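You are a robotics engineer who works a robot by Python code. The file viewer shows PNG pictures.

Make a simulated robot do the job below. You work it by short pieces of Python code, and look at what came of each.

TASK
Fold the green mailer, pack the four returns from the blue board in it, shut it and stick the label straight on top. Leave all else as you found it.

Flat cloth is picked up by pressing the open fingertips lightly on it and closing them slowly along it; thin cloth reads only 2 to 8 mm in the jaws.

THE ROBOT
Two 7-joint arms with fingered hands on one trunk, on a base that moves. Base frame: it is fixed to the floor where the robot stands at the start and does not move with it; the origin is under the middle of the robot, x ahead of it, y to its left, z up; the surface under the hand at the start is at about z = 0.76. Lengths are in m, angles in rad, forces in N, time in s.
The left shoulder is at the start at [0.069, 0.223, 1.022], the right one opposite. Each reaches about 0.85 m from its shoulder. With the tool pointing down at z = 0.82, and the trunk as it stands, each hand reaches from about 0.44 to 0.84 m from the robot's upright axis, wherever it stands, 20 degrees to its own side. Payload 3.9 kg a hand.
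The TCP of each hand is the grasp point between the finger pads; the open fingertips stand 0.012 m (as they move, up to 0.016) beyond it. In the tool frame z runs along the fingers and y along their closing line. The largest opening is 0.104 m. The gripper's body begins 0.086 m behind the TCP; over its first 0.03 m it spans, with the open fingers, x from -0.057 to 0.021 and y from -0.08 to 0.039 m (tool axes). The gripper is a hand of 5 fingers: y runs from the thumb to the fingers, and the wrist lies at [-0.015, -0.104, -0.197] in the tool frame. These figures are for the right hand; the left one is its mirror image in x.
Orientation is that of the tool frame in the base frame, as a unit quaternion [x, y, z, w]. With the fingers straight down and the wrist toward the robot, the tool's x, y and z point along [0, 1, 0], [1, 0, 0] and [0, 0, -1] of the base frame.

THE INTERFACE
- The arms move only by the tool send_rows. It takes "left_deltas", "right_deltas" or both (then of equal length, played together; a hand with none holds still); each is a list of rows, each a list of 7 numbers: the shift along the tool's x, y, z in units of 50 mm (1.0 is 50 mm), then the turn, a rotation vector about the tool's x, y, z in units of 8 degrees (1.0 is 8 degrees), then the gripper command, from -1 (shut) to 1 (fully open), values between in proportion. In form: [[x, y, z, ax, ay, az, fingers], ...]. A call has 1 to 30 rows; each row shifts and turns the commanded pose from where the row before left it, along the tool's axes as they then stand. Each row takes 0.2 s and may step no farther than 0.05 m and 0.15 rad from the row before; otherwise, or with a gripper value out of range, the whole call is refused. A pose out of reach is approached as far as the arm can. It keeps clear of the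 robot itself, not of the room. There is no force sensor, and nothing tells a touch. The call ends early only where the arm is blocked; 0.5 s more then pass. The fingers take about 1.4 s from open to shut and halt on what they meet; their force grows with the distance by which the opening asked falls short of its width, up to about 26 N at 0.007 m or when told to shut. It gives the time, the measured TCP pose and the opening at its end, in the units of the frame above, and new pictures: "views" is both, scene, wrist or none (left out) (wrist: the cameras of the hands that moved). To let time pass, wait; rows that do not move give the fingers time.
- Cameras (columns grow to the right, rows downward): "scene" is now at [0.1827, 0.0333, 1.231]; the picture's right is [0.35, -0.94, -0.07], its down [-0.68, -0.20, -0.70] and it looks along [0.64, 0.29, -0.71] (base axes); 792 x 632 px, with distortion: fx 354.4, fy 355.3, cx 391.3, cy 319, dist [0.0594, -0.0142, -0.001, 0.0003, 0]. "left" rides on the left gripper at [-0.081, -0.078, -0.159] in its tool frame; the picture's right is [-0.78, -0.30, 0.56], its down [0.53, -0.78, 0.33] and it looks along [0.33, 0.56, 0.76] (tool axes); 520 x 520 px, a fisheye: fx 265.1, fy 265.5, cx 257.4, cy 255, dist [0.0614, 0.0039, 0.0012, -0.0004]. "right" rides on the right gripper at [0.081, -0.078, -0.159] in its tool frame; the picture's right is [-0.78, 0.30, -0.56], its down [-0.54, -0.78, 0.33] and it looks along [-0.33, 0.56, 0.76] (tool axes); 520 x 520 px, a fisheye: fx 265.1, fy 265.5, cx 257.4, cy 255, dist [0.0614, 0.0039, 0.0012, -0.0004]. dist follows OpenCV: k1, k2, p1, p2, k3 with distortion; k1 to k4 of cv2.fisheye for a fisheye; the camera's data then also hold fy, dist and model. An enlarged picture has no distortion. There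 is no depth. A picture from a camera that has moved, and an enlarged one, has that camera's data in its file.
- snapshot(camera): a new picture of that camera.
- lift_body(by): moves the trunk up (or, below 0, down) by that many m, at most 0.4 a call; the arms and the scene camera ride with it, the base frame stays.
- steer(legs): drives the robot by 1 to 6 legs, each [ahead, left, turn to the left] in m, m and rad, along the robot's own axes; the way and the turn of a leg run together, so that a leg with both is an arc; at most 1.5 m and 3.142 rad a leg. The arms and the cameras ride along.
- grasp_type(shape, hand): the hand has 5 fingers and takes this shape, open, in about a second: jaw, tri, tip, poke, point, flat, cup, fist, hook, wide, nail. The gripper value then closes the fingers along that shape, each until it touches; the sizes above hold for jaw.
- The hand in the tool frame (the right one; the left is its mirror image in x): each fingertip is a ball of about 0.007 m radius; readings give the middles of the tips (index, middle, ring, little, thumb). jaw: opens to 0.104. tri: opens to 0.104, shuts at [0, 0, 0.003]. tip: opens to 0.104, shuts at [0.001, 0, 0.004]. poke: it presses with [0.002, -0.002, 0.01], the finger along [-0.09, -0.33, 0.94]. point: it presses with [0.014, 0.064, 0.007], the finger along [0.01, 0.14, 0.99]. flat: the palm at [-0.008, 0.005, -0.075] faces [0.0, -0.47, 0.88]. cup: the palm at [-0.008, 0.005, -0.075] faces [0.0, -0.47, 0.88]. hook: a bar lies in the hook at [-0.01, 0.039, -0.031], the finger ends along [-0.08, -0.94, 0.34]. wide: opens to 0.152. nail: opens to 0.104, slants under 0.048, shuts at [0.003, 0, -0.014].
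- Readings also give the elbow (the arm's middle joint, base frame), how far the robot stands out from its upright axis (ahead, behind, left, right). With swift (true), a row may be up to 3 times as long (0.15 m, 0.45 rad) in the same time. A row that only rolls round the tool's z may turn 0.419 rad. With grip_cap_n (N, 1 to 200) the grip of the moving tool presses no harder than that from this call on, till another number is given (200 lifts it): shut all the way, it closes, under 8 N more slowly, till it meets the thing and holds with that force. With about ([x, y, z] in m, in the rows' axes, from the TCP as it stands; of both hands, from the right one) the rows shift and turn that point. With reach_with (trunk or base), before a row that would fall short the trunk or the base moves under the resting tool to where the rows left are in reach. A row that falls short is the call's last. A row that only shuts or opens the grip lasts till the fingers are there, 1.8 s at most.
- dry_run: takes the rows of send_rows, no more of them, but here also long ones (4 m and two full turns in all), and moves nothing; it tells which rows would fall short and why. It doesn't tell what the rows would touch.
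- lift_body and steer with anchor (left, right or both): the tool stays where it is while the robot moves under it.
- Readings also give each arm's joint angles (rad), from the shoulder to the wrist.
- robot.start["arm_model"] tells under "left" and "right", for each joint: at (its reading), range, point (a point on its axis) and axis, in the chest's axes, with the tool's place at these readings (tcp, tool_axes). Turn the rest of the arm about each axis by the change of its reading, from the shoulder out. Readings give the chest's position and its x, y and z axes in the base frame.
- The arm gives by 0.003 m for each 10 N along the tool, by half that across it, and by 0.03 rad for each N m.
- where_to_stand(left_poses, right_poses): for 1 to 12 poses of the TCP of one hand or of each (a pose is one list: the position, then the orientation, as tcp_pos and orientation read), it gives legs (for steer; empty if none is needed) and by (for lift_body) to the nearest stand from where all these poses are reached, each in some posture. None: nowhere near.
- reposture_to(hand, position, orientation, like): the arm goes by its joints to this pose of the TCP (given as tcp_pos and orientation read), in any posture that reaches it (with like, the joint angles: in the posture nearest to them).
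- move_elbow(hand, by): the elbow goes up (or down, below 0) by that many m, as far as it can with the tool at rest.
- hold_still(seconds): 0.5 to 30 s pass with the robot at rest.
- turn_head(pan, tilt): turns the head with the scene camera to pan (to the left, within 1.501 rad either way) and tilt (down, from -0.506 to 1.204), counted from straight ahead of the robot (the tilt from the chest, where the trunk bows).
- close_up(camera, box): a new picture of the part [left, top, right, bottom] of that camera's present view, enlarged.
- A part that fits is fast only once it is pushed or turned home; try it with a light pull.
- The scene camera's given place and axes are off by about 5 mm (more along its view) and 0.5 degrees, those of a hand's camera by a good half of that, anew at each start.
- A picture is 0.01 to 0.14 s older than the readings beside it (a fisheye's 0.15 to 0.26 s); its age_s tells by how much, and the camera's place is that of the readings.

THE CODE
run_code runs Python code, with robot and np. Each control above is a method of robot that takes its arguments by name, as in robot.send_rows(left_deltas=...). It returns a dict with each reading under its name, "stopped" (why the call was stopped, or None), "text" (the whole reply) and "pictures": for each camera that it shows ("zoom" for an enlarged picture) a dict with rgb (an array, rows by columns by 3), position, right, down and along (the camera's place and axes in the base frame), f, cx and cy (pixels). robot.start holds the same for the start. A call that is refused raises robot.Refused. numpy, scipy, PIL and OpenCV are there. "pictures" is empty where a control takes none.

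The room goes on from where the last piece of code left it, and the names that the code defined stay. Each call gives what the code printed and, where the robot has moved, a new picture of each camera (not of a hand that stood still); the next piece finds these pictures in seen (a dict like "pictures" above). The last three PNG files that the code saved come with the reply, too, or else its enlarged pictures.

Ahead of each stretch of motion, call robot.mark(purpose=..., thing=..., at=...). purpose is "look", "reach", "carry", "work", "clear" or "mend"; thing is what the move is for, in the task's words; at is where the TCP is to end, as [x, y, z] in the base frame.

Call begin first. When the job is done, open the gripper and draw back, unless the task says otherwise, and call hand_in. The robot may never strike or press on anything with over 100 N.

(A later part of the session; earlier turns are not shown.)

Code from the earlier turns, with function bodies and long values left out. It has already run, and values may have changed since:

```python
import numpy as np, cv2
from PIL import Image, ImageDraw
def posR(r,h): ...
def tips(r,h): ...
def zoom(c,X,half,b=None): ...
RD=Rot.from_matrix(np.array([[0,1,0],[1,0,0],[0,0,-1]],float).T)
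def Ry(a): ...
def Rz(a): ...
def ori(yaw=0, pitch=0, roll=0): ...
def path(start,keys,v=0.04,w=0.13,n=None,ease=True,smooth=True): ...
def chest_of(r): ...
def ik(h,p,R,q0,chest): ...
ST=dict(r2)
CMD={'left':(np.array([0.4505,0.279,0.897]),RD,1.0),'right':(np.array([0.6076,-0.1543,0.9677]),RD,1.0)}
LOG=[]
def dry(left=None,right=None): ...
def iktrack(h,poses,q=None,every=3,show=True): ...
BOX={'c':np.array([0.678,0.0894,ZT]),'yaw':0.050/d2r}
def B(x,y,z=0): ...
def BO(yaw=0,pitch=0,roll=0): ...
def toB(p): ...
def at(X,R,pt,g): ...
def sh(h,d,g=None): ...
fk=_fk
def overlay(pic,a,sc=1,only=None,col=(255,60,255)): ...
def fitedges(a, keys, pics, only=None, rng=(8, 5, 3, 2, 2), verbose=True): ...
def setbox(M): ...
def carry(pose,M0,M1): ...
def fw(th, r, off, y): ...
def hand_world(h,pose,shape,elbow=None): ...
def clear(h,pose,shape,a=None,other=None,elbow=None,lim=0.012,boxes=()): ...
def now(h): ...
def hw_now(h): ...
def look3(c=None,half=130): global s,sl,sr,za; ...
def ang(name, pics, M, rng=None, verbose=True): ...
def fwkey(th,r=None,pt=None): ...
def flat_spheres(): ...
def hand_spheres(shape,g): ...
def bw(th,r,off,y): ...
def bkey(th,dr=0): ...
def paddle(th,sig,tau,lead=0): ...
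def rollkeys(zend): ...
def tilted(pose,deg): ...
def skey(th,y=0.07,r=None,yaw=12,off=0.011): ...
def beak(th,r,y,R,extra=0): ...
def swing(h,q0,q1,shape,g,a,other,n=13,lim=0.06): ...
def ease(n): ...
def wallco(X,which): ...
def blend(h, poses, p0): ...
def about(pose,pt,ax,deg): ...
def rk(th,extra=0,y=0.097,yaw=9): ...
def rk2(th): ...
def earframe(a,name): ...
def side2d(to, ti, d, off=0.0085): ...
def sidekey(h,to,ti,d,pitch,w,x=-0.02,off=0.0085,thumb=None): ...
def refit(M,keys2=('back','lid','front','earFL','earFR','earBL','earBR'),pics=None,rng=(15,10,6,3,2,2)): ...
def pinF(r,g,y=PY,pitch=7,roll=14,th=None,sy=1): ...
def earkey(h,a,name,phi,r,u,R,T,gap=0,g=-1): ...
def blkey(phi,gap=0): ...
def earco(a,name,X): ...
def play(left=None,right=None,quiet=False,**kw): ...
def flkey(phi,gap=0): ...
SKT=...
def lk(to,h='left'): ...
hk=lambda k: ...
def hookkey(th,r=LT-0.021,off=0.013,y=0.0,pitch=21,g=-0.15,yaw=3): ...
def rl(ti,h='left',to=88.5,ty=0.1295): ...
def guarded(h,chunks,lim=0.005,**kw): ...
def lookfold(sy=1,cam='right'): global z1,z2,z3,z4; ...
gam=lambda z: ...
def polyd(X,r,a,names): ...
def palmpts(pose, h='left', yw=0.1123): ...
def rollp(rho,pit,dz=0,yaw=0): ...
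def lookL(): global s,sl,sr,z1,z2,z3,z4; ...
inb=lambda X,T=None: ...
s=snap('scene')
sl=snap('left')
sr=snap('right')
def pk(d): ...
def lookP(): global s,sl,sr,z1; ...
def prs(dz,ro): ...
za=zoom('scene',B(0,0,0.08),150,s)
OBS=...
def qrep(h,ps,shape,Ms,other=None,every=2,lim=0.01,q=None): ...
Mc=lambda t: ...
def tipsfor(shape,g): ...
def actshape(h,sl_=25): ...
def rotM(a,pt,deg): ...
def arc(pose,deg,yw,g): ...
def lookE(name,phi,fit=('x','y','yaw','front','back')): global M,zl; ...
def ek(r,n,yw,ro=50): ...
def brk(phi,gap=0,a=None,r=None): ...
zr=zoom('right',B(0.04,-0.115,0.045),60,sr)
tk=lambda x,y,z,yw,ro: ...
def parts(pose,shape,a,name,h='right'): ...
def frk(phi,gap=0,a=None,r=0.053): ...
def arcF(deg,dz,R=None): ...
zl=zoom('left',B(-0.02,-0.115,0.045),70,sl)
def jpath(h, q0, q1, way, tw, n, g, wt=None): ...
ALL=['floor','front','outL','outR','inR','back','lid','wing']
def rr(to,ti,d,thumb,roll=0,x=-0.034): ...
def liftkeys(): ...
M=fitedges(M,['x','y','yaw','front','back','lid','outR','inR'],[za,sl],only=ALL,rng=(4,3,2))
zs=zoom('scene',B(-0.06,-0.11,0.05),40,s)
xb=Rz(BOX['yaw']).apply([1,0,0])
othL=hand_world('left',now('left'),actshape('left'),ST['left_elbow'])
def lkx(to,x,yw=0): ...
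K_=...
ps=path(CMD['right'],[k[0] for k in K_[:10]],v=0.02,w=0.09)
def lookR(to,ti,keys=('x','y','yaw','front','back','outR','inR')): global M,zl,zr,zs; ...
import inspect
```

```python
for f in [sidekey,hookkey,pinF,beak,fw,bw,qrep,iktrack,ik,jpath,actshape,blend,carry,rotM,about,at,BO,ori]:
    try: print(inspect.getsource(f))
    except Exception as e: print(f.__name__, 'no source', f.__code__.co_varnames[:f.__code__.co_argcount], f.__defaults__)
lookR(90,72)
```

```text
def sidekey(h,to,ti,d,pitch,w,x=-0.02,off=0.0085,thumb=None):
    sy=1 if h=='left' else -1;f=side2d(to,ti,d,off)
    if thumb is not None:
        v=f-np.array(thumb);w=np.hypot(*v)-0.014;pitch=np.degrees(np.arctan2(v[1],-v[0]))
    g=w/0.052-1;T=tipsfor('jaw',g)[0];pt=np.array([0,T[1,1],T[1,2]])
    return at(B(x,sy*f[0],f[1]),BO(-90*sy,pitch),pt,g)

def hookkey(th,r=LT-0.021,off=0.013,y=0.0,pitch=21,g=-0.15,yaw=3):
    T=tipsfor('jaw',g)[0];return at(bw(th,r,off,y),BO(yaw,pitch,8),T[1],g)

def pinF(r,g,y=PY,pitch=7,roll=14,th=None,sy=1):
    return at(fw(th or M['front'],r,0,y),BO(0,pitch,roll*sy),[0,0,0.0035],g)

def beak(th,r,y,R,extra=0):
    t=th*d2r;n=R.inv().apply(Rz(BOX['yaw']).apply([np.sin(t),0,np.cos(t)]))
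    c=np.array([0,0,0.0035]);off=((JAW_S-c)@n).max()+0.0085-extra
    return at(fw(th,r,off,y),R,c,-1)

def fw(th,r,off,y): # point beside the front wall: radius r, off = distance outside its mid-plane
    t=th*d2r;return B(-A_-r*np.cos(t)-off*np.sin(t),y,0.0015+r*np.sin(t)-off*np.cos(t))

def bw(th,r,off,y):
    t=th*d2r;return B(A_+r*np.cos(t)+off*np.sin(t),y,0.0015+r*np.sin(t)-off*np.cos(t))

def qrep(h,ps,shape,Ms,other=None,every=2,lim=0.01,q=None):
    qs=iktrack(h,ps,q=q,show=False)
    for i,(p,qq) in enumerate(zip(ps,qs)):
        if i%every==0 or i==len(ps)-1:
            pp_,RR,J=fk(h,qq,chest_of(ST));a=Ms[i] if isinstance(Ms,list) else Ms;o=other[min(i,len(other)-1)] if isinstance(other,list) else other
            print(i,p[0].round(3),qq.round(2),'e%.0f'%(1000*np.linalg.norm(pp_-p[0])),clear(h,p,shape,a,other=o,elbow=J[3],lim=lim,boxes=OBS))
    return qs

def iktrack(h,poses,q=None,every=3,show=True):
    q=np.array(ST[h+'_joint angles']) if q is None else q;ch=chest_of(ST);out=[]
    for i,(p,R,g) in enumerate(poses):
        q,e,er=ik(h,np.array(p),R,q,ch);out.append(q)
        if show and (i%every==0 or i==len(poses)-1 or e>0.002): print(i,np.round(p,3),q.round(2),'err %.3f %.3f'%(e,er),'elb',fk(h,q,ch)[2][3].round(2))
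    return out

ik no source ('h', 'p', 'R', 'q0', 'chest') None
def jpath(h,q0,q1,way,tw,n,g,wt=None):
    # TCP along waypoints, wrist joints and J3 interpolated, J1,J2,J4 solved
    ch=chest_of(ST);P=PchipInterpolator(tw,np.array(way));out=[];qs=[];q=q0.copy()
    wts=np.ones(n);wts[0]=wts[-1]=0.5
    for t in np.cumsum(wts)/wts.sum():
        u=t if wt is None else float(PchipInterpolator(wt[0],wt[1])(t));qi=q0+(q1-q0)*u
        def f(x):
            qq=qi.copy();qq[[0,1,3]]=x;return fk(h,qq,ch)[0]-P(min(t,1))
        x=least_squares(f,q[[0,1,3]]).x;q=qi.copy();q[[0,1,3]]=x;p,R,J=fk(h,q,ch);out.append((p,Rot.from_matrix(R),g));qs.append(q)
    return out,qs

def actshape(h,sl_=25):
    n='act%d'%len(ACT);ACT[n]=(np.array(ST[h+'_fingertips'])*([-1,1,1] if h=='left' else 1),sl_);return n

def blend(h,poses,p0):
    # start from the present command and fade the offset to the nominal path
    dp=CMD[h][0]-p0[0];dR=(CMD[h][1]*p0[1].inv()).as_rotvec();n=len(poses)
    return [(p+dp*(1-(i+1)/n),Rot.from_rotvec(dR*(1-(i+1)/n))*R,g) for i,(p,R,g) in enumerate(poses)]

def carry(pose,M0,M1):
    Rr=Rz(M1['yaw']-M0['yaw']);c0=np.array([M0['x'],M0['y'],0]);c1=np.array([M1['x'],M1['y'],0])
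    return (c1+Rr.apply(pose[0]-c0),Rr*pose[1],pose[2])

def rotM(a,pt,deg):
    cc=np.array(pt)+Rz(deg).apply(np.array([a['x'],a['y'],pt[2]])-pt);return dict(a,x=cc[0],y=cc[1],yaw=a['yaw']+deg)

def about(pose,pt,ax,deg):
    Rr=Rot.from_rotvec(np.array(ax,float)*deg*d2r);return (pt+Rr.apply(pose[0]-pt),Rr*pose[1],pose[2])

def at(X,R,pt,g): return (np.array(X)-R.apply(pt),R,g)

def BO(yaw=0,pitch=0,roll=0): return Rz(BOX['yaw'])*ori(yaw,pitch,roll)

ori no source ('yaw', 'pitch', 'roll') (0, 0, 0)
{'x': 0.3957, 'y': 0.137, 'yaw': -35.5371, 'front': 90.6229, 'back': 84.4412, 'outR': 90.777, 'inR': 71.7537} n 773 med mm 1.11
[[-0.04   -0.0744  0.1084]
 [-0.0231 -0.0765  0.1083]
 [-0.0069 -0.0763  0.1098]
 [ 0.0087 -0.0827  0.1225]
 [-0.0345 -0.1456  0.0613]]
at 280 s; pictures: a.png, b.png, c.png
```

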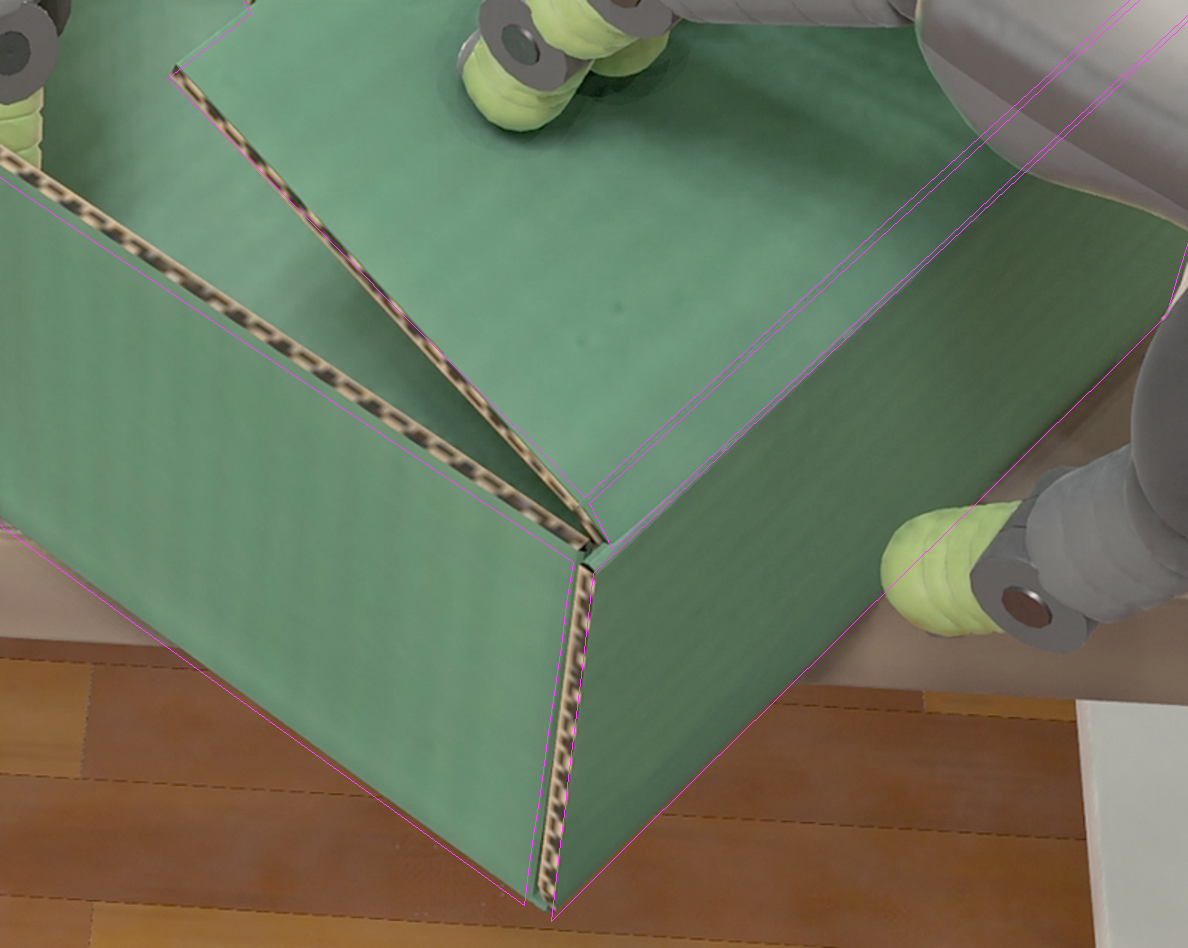

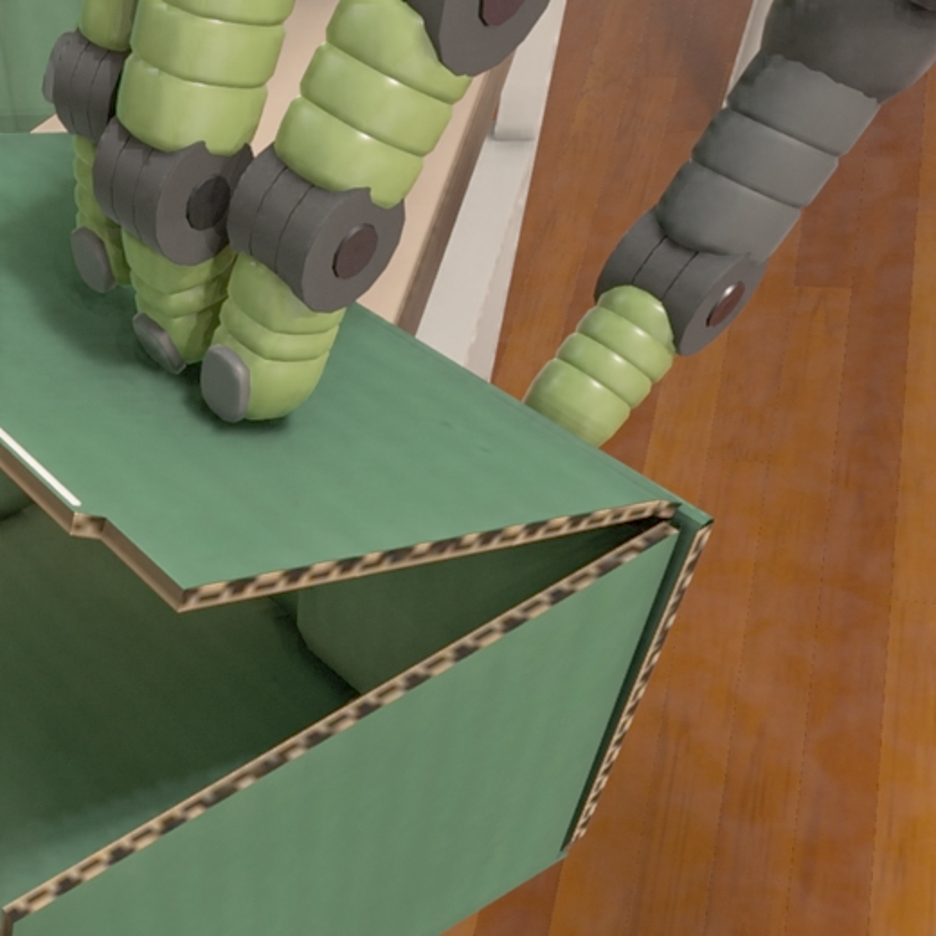

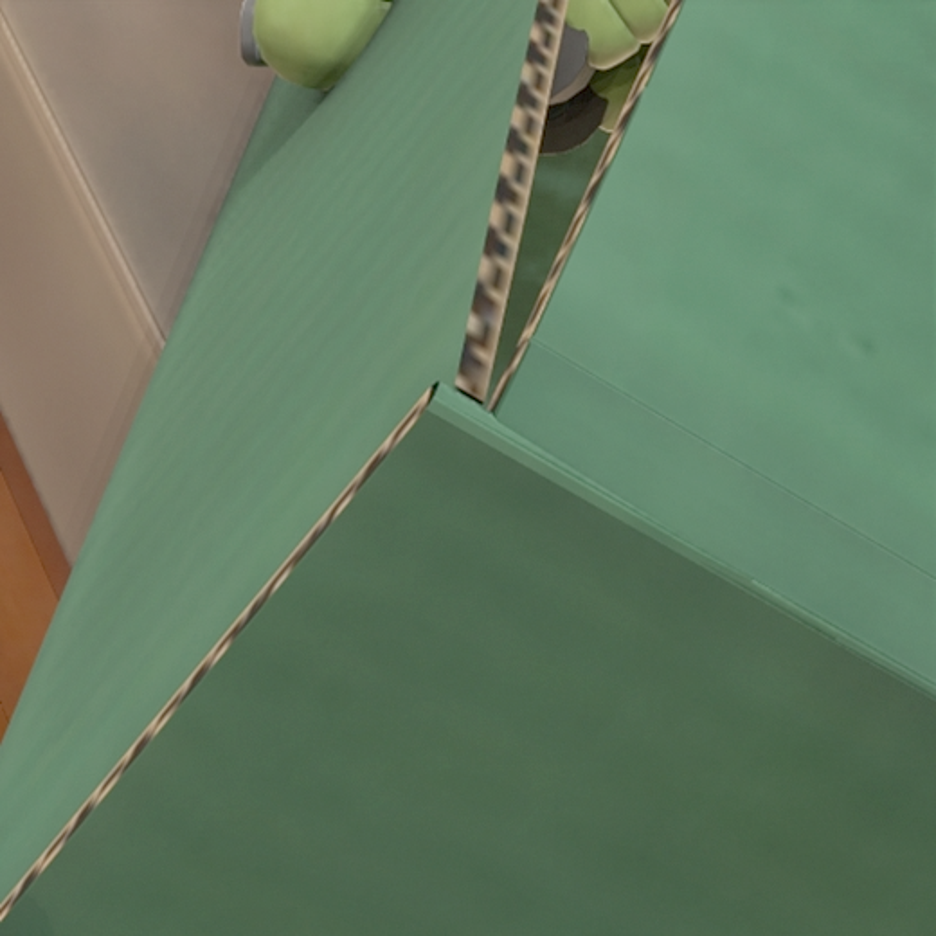

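```python
oL=hw_now('left')
for k,to,ti in K_[9:]:
    print(to,ti,toB(k[0]).round(4),'w %.3f'%((k[2]+1)*.052),clear('right',k,'jaw',dict(M,outR=to,inR=ti,spR=min(ti*0.85,90)),other=oL,lim=0.006))
    print('   tips',toB(k[0]+k[1].apply(tipsfor('jaw',k[2])[0])).round(3).tolist())
print(toB(CMD['right'][0]),CMD['right'][2]); print(toB(tips(ST,'left')))
```

```text
89 71 [-0.033  -0.1131  0.0875] w 0.069 inR:m3 0,i3 1,r3 5
   tips [[-0.039, -0.077, 0.108], [-0.022, -0.077, 0.107], [-0.005, -0.078, 0.111], [0.01, -0.088, 0.124], [-0.033, -0.147, 0.062]]
89.5 88 [-0.033  -0.1096  0.08  ] w 0.061 inR:m3 1,i3 1,r3 5
   tips [[-0.039, -0.075, 0.094], [-0.022, -0.074, 0.094], [-0.005, -0.075, 0.098], [0.01, -0.084, 0.112], [-0.033, -0.143, 0.06]]
89.5 104 [-0.033  -0.1055  0.0721] w 0.054 inR:m3 1,i3 2,r3 5
   tips [[-0.039, -0.073, 0.082], [-0.022, -0.073, 0.082], [-0.005, -0.074, 0.086], [0.01, -0.08, 0.1], [-0.033, -0.137, 0.056]]
89.5 120 [-0.033  -0.1028  0.0622] w 0.047 outR:t3 4 | inR:m3 0,i3 0,r3 3
   tips [[-0.039, -0.073, 0.069], [-0.022, -0.073, 0.069], [-0.005, -0.073, 0.073], [0.009, -0.079, 0.087], [-0.033, -0.132, 0.049]]
89.5 135 [-0.0324 -0.1018  0.0499] w 0.043 earFR:t3 5 | outR:t3 2 | inR:m3 -1,i3 -0,r3 1
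   tips [[-0.038, -0.073, 0.055], [-0.021, -0.073, 0.053], [-0.005, -0.073, 0.057], [0.011, -0.078, 0.07], [-0.033, -0.129, 0.039]]
89.5 148 [-0.0319 -0.1027  0.0371] w 0.039 earFR:t3 5 | outR:t3 1 | inR:m3 -2,r3 -1,i3 -1
   tips [[-0.038, -0.076, 0.04], [-0.021, -0.076, 0.037], [-0.004, -0.076, 0.039], [0.013, -0.079, 0.052], [-0.033, -0.129, 0.029]]
89.5 160 [-0.032  -0.1057  0.0277] w 0.030 earFR:t3 4 | outR:t3 1 | inR:m3 -2,r3 -1,i3 -1
   tips [[-0.038, -0.084, 0.027], [-0.022, -0.084, 0.024], [-0.005, -0.083, 0.025], [0.012, -0.084, 0.036], [-0.033, -0.128, 0.023]]
[-0.033  -0.1131  0.0875] 0.3224169253817122
[[-0.0697  0.0006  0.0328]
 [-0.0685  0.0178  0.0274]
 [-0.0681  0.0357  0.0268]
 [-0.0631  0.0536  0.0288]
 [-0.0804  0.0078  0.0331]]
at 280 s; pictures: none, as the robot has not moved
```

```python
ks=[k[0] for k in K_[10:13]]
robot.mark(purpose='work',thing='green mailer, right inner wall',at=[float(v) for v in ks[-1][0]])
ps=path(CMD['right'],ks,v=0.02,w=0.09)
print(len(ps))
guarded('right',[ps],0.005)
lookR(90,120)
print(toB(posR(ST,'left')[0]), (posR(ST,'left')[0]-CMD['left'][0]).round(4))
```

```text
4
0 err mm (box) [-1.1  2.   0.9] w 0.0501 cmd w 0.0471
{'x': 0.3969, 'y': 0.138, 'yaw': -35.1524, 'front': 91.198, 'back': 85.3502, 'outR': 89.6082, 'inR': 120.6633} n 686 med mm 1.3
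[[-0.0412 -0.0696  0.0694]
 [-0.0237 -0.0706  0.0705]
 [-0.0083 -0.0728  0.0726]
 [ 0.0069 -0.0761  0.0851]
 [-0.0357 -0.1331  0.0485]]
[-0.0754  0.0113  0.0351] [ 0.0014 -0.0002  0.0066]
at 281 s; pictures: scene, right, a.png, b.png, c.png
```

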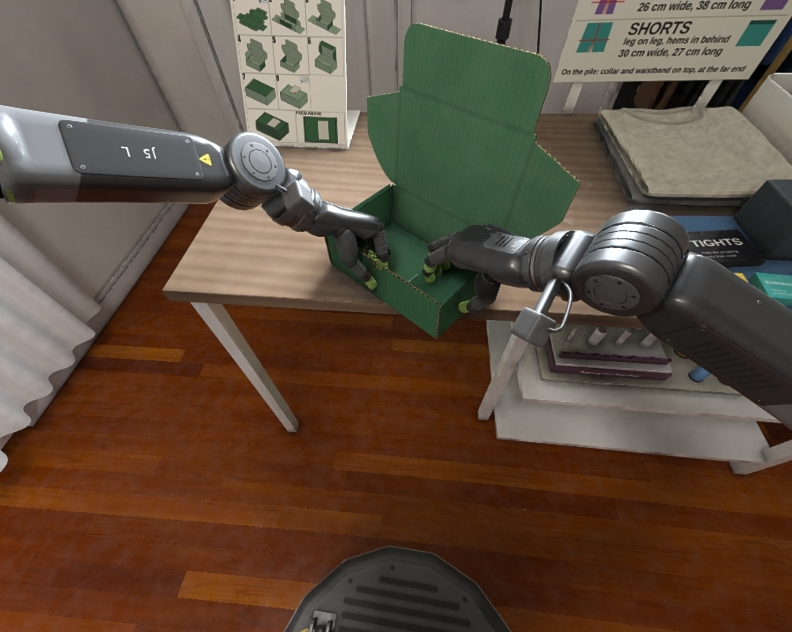

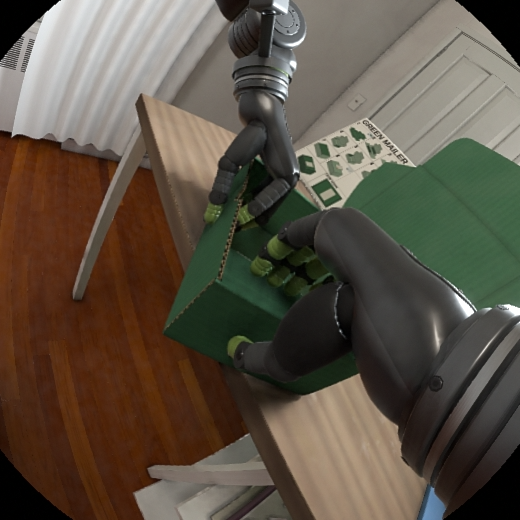

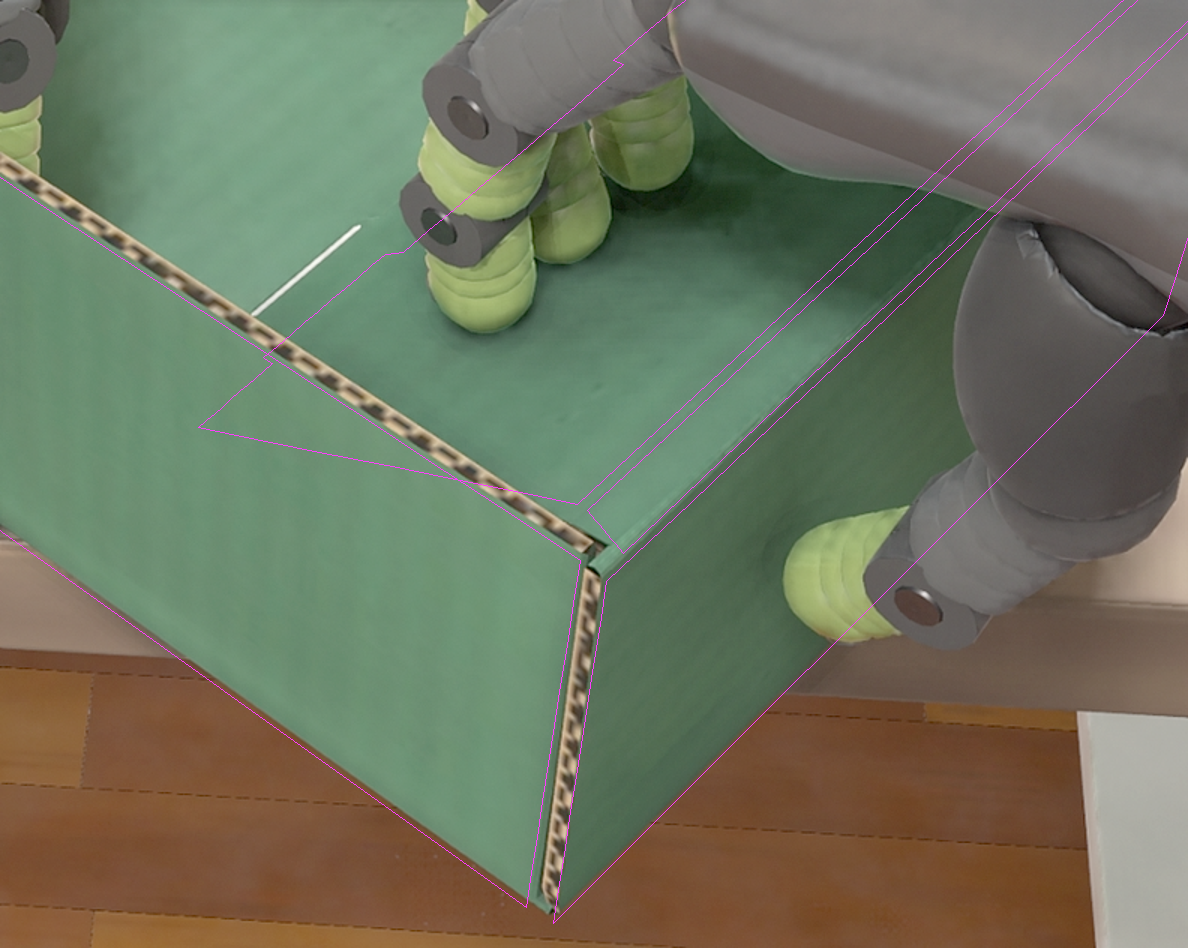

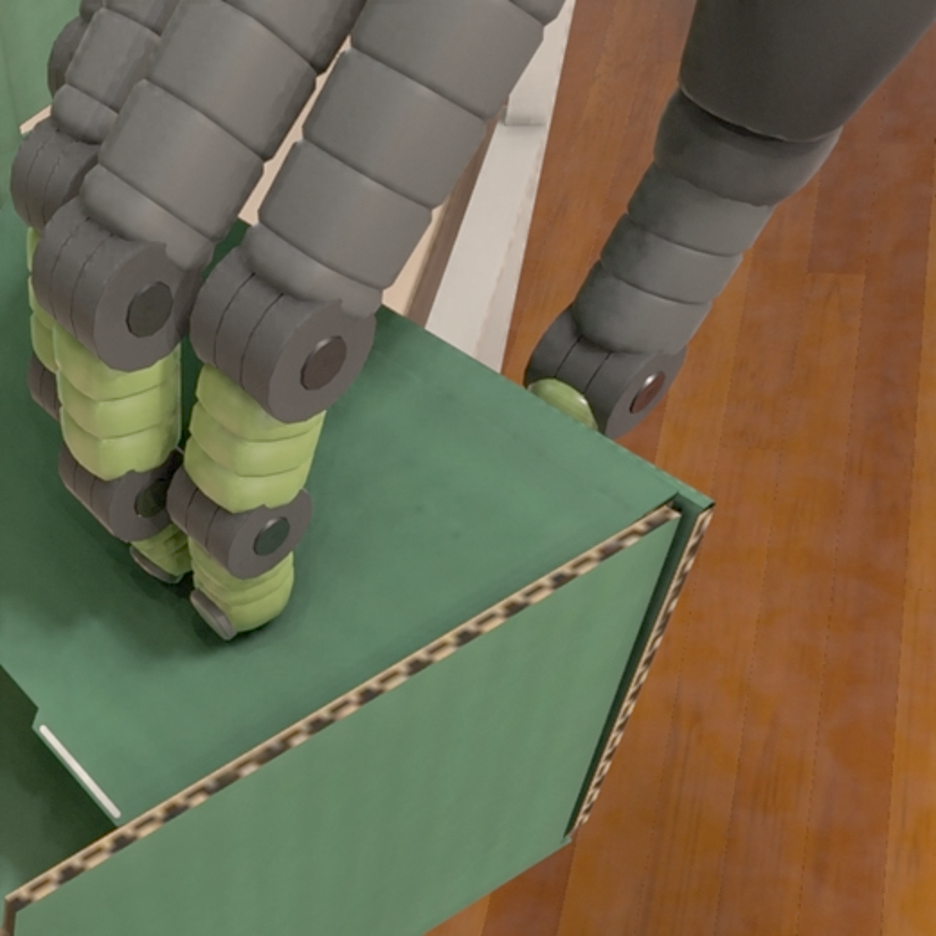

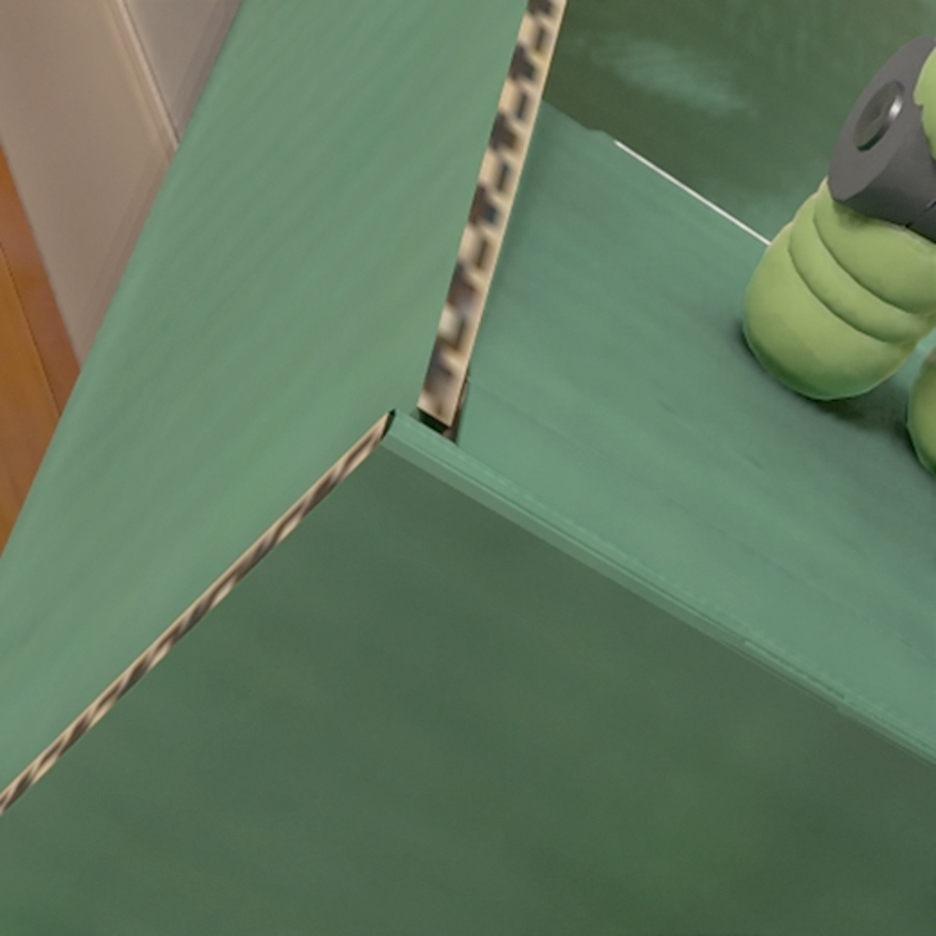

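```python
ks=[k[0] for k in K_[13:]]
robot.mark(purpose='work',thing='green mailer, right inner wall',at=[float(v) for v in ks[-1][0]])
ps=path(CMD['right'],ks,v=0.012,w=0.09)
print(len(ps))
guarded('right',[ps],0.005)
lookR(90,158)
print(toB(posR(ST,'left')[0]), (posR(ST,'left')[0]-CMD['left'][0]).round(4))
print((Rz(-BOX['yaw'])*CMD['right'][1]).as_matrix().round(3))
```

```text
5
0 err mm (box) [ 0.6  1.2 -0.2] w 0.0293 cmd w 0.0296
{'x': 0.3974, 'y': 0.1378, 'yaw': -35.0746, 'front': 90.6441, 'back': 85.7747, 'outR': 91.1889, 'inR': 159.0154} n 617 med mm 0.91
[[-0.0388 -0.0854  0.0269]
 [-0.0226 -0.0855  0.0234]
 [-0.0064 -0.0813  0.0248]
 [ 0.012  -0.0876  0.0342]
 [-0.034  -0.125   0.0245]]
[-0.0758  0.0111  0.0351] [ 0.0014 -0.0003  0.0066]
[[-0.985  0.025 -0.172]
 [ 0.01   0.996  0.085]
 [ 0.174  0.082 -0.981]]
at 283 s; pictures: scene, right, a.png, b.png, c.png
```

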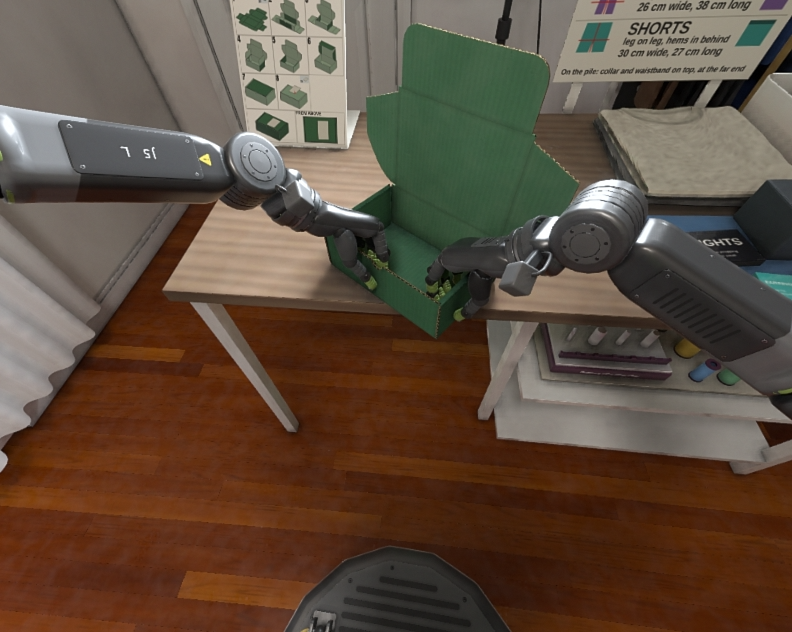

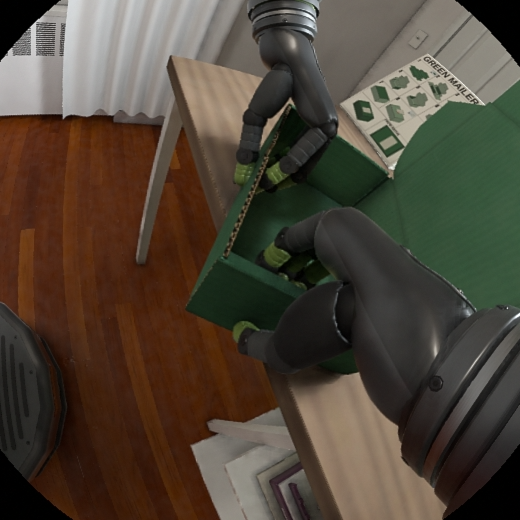

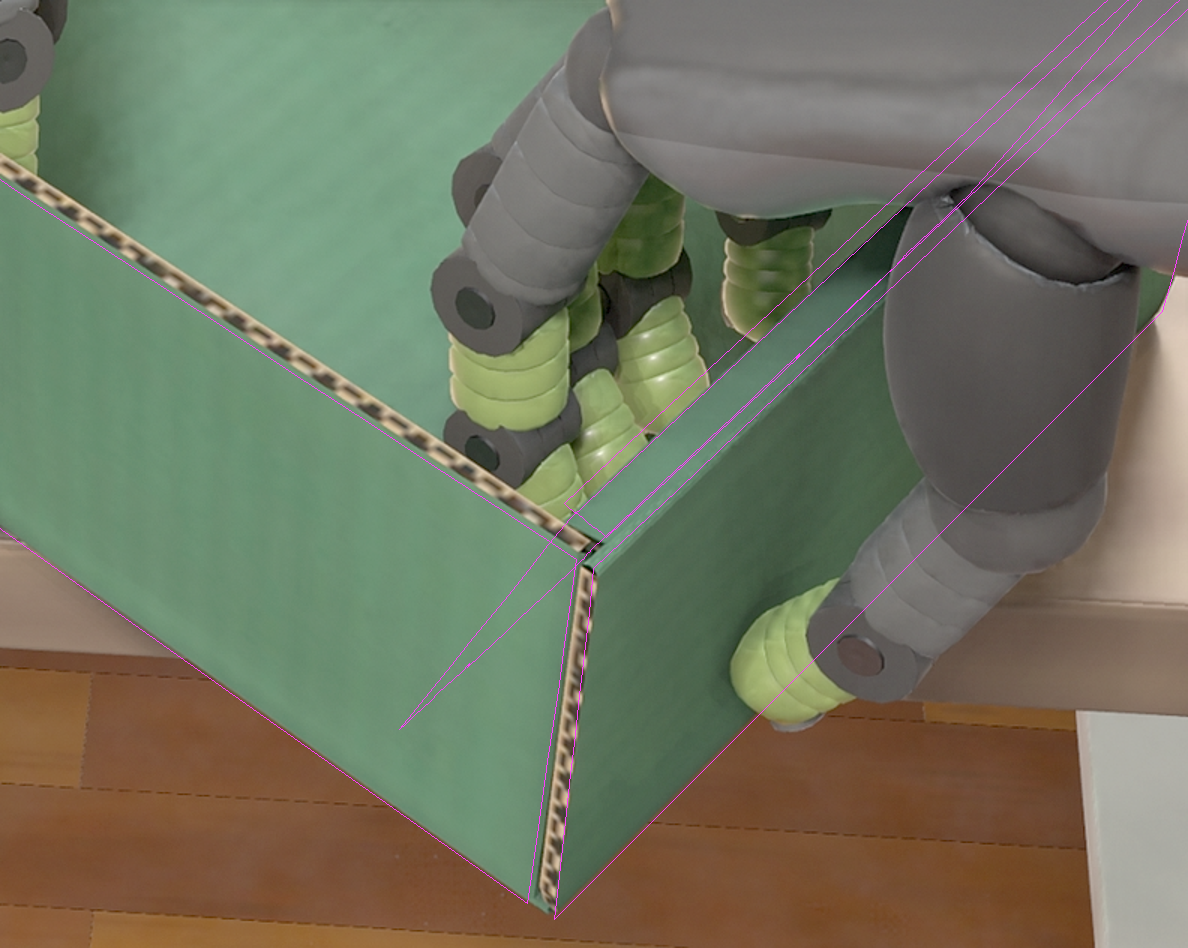

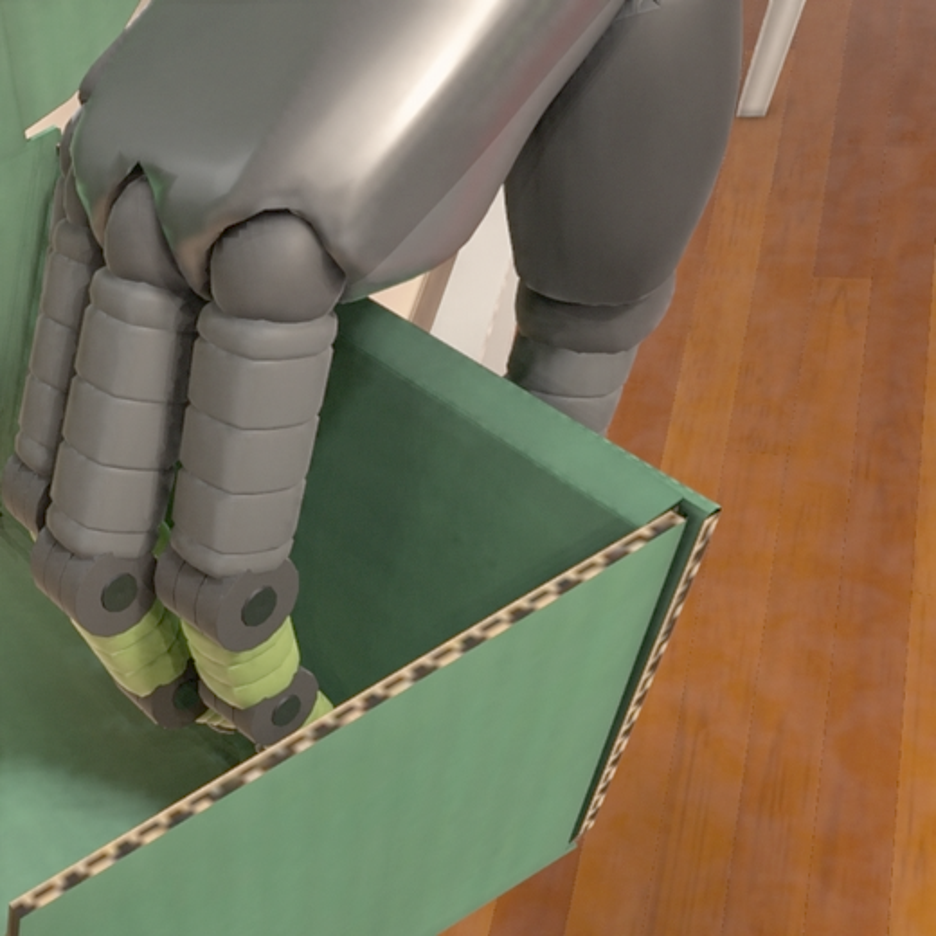

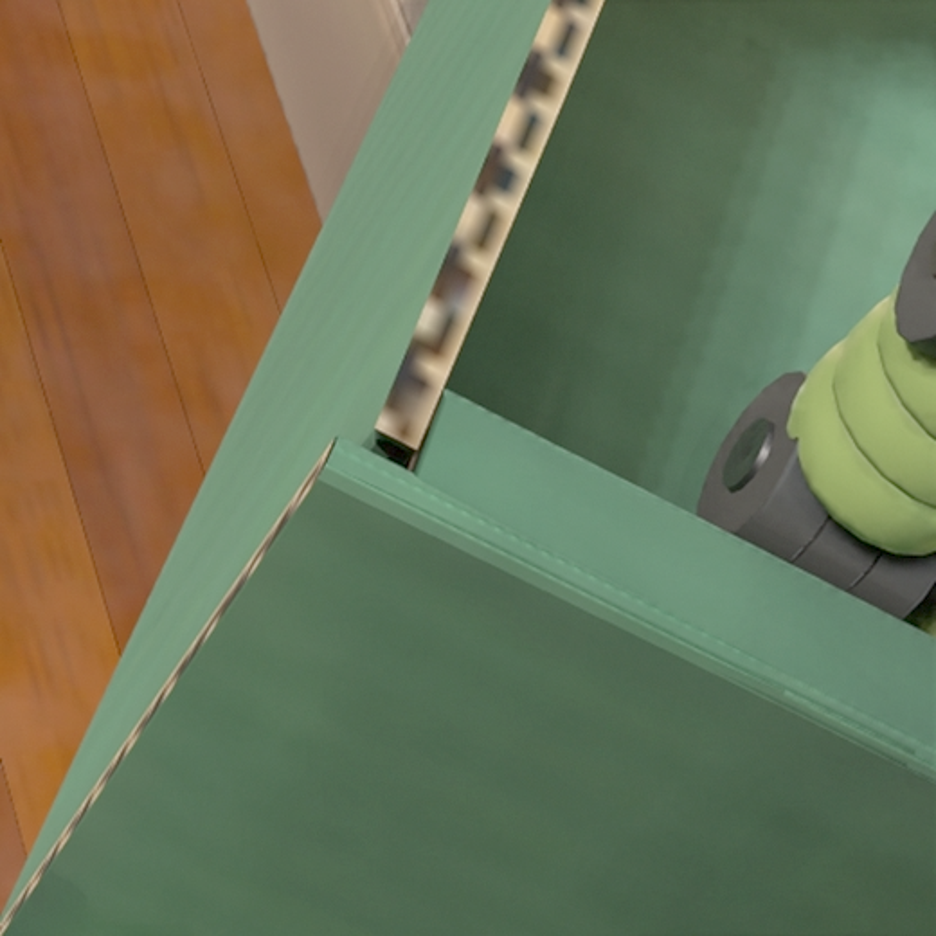

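```python
import linecache
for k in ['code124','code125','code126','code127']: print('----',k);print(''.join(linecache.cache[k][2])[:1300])
for i,r in enumerate(LOG):
    if 190<r['clock']<235:
        p,R=posR(r,'left')
        m=R.as_matrix()
        print(i,round(r['clock'],1),p.round(4),'yaw(y) %.1f'%np.degrees(np.arctan2(m[1,1],m[0,1])),'xz %.1f yz %.1f'%(np.degrees(np.arcsin(m[2,0])),np.degrees(np.arcsin(m[2,1]))),r['left_grip_width'],'tipz',tips(r,'left')[:,2].round(3))
```

```text
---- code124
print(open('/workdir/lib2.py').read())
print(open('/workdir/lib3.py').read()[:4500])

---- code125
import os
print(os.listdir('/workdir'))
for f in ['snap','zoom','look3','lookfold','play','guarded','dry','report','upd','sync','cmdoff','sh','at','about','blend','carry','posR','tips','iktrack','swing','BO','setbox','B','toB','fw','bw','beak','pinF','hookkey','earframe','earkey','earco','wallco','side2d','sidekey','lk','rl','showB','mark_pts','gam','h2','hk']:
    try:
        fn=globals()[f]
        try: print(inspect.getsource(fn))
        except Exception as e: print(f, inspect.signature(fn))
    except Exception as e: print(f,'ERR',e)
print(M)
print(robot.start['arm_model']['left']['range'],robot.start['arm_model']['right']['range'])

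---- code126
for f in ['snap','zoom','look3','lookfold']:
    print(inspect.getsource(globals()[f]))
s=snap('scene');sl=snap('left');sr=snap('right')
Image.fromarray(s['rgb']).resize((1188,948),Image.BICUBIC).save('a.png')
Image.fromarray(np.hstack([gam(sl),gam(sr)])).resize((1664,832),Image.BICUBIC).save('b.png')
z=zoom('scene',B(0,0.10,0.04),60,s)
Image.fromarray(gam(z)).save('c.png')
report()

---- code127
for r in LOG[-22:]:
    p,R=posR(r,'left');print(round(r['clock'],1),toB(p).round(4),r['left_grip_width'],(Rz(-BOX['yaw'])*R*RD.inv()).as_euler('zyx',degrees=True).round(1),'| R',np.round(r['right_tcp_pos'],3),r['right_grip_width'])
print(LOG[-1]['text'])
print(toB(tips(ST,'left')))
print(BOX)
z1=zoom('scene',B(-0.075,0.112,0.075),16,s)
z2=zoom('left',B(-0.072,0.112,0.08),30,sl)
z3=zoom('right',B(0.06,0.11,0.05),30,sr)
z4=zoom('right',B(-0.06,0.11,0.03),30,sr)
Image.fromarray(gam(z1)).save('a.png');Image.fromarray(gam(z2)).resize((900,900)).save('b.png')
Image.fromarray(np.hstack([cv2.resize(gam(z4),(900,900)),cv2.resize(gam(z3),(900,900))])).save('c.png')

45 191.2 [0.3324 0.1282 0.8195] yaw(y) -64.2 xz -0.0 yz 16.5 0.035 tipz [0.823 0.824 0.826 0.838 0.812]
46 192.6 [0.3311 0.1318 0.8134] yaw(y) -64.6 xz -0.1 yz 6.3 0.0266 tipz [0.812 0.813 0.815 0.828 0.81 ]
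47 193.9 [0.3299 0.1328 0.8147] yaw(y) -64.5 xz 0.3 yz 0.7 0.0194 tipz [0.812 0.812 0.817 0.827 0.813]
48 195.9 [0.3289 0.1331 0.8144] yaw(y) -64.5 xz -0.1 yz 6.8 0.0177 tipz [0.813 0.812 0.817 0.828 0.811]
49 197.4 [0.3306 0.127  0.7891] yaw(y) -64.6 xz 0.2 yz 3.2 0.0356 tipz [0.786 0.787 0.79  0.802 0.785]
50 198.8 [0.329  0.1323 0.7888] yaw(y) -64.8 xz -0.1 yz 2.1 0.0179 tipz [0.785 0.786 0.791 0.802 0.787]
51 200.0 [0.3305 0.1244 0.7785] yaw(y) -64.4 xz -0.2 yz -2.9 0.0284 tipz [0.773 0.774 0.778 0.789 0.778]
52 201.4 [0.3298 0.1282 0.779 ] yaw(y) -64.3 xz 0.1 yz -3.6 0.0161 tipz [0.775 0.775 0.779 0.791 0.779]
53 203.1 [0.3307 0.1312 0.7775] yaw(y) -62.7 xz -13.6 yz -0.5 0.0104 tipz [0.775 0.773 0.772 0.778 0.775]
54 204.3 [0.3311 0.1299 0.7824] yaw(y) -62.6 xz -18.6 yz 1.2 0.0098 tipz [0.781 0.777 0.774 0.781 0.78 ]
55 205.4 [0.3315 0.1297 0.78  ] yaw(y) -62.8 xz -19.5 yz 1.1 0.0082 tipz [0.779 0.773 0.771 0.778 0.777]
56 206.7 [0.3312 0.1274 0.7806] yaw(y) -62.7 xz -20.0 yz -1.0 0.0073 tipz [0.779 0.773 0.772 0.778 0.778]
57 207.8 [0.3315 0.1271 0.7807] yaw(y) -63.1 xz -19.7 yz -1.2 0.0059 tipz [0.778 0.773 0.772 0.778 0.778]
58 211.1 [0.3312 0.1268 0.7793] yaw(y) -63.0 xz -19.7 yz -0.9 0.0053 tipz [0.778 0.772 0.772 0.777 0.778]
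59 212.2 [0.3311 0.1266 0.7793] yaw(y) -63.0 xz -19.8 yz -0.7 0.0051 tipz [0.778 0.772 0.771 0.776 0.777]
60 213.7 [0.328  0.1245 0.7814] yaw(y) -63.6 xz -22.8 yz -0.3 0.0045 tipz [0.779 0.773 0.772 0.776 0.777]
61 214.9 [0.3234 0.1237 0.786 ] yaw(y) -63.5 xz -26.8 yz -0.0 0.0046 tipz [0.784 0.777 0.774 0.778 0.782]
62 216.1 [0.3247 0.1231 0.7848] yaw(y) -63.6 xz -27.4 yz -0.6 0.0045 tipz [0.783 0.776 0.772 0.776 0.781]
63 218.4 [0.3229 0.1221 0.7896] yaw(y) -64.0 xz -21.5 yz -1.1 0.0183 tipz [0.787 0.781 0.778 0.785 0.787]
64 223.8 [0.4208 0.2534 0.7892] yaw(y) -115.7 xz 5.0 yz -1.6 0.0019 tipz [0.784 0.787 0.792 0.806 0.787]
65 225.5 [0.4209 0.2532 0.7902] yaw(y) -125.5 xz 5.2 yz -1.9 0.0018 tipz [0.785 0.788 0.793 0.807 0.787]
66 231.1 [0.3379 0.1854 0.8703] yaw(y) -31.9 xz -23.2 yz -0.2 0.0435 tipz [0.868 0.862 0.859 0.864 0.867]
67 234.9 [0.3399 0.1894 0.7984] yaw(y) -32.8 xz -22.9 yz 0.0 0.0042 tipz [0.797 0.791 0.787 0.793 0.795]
at 283 s; pictures: none, as the robot has not moved
```

```python
def rk(x,y,z,roll,w,pitch=0,yaw=0):
    R=Rz(BOX['yaw'])*Ry(roll)*ori(90+yaw,pitch,0)
    return (B(x,y,z),R,w/0.052-1)
Mt=dict(M,outR=90,inR=180,spR=70)
print((Rz(-BOX['yaw'])*rk(0,0,0,10,0,5)[1]).as_matrix().round(3))
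for x,ro,z in[(-0.034,20,0.021),(-0.034,24,0.024),(-0.034,28,0.027),(-0.040,28,0.027),(-0.044,28,0.027),(-0.044,24,0.024)]:
    k=rk(x,-0.1148,z,ro,0.008)
    q,e,er=ik('right',k[0],k[1],np.array(ST['right_joint angles']),chest_of(ST))
    print(x,ro,z,q.round(2),round(e,4),clear('right',k,'jaw',Mt,other=hw_now('left'),elbow=fk('right',q,chest_of(ST))[2][3],lim=0.012,boxes=OBS))
print(M)
Image.fromarray(gam(zoom('scene',B(0.08,-0.12,0.12),110,s))).save('a.png')
Image.fromarray(gam(sl)).resize((1040,1040),Image.BICUBIC).save('b.png')
```

```text
[[-0.985  0.015 -0.173]
 [-0.     0.996  0.087]
 [ 0.174  0.086 -0.981]]
-0.034 20 0.021 [ 1.28  0.53 -1.03  1.59  1.49 -1.19  0.02] 0.0 table:r3 5 | floor:r3 1,m3 2 | earFR:t3 2,m3 3,i3 3 | earBR:palm 4,l1 7,l3 9 | wingR:wrist 6 | outR:t3 -1,palm 2 | spR:palm -4,l1 1 | inR:palm -3,i3 -1,m3 -1
-0.034 24 0.024 [ 1.27  0.52 -1.    1.55  1.55 -1.21 -0.  ] 0.0 table:r3 6,l3 11 | floor:r3 2,m3 5,l3 7 | earFR:t3 2,i3 3,m3 3 | earBR:palm 2,l1 6 | wingR:wrist -2 | outR:t3 -1,palm -0 | spR:palm -5,l1 0 | inR:palm -5,l1 -1,i3 -1
-0.034 28 0.027 [ 1.26  0.51 -0.98  1.5   1.61 -1.23 -0.02] 0.0 table:r3 7,l3 11 | floor:r3 3,m3 7,l3 7 | earFR:t3 2,i3 3,m3 3 | earBR:palm -0,l1 5 | wingR:wrist -8 | outR:palm -2,t3 -1 | spR:palm -8 | inR:palm -7,l1 -1,i3 -1
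-0.04 28 0.027 [ 1.26  0.51 -0.98  1.52  1.6  -1.23 -0.01] 0.0 table:r3 8,l3 11 | floor:r3 3,m3 7,l3 7 | earFR:t3 2,i3 3,m3 3 | earBR:palm -0,l1 5 | wingR:wrist -5 | outR:palm -2,t3 -1 | spR:palm -8 | inR:palm -7,l1 -1,i3 -1
-0.044 28 0.027 [ 1.25  0.51 -0.99  1.54  1.6  -1.22  0.01] 0.0 table:r3 10,l3 11 | floor:r3 3,m3 7,l3 7 | earFR:t3 2,i3 3,m3 3 | earBR:palm -0,l1 5 | wingR:wrist -3 | outR:palm -2,t3 -1 | spR:palm -8 | inR:palm -7,l1 -1,i3 -1
-0.044 24 0.024 [ 1.27  0.53 -1.01  1.58  1.54 -1.2   0.03] 0.0 table:r3 8,l3 11 | floor:r3 2,m3 5,l3 7 | earFR:t3 2,i3 3,m3 3 | earBR:palm 2,l1 6 | wingR:wrist 4 | outR:t3 -1,palm -0 | spR:palm -5,l1 0 | inR:palm -5,l1 -1,i3 -1
{'x': np.float64(0.3974062916585418), 'y': np.float64(0.13784900682285167), 'yaw': np.float64(-35.07458240064198), 'front': np.float64(90.64412350455437), 'inL': 180, 'back': np.float64(85.7746727054353), 'wingL': np.float64(0.8955443454580831), 'earBL': 90, 'lid': np.float64(-0.771303291873682), 'tilt': 0, 'earBR': 87, 'inR': np.float64(159.01541767202465), 'wingR': np.float64(0.6398830457480613), 'flap': 3, 'earFL': 90, 'earFR': 90.0, 'outL': 90, 'roll': 0, 'z': 0.001, 'spL': 90, 'outR': np.float64(91.18887323454877)}
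at 283 s; pictures: a.png, b.png
```

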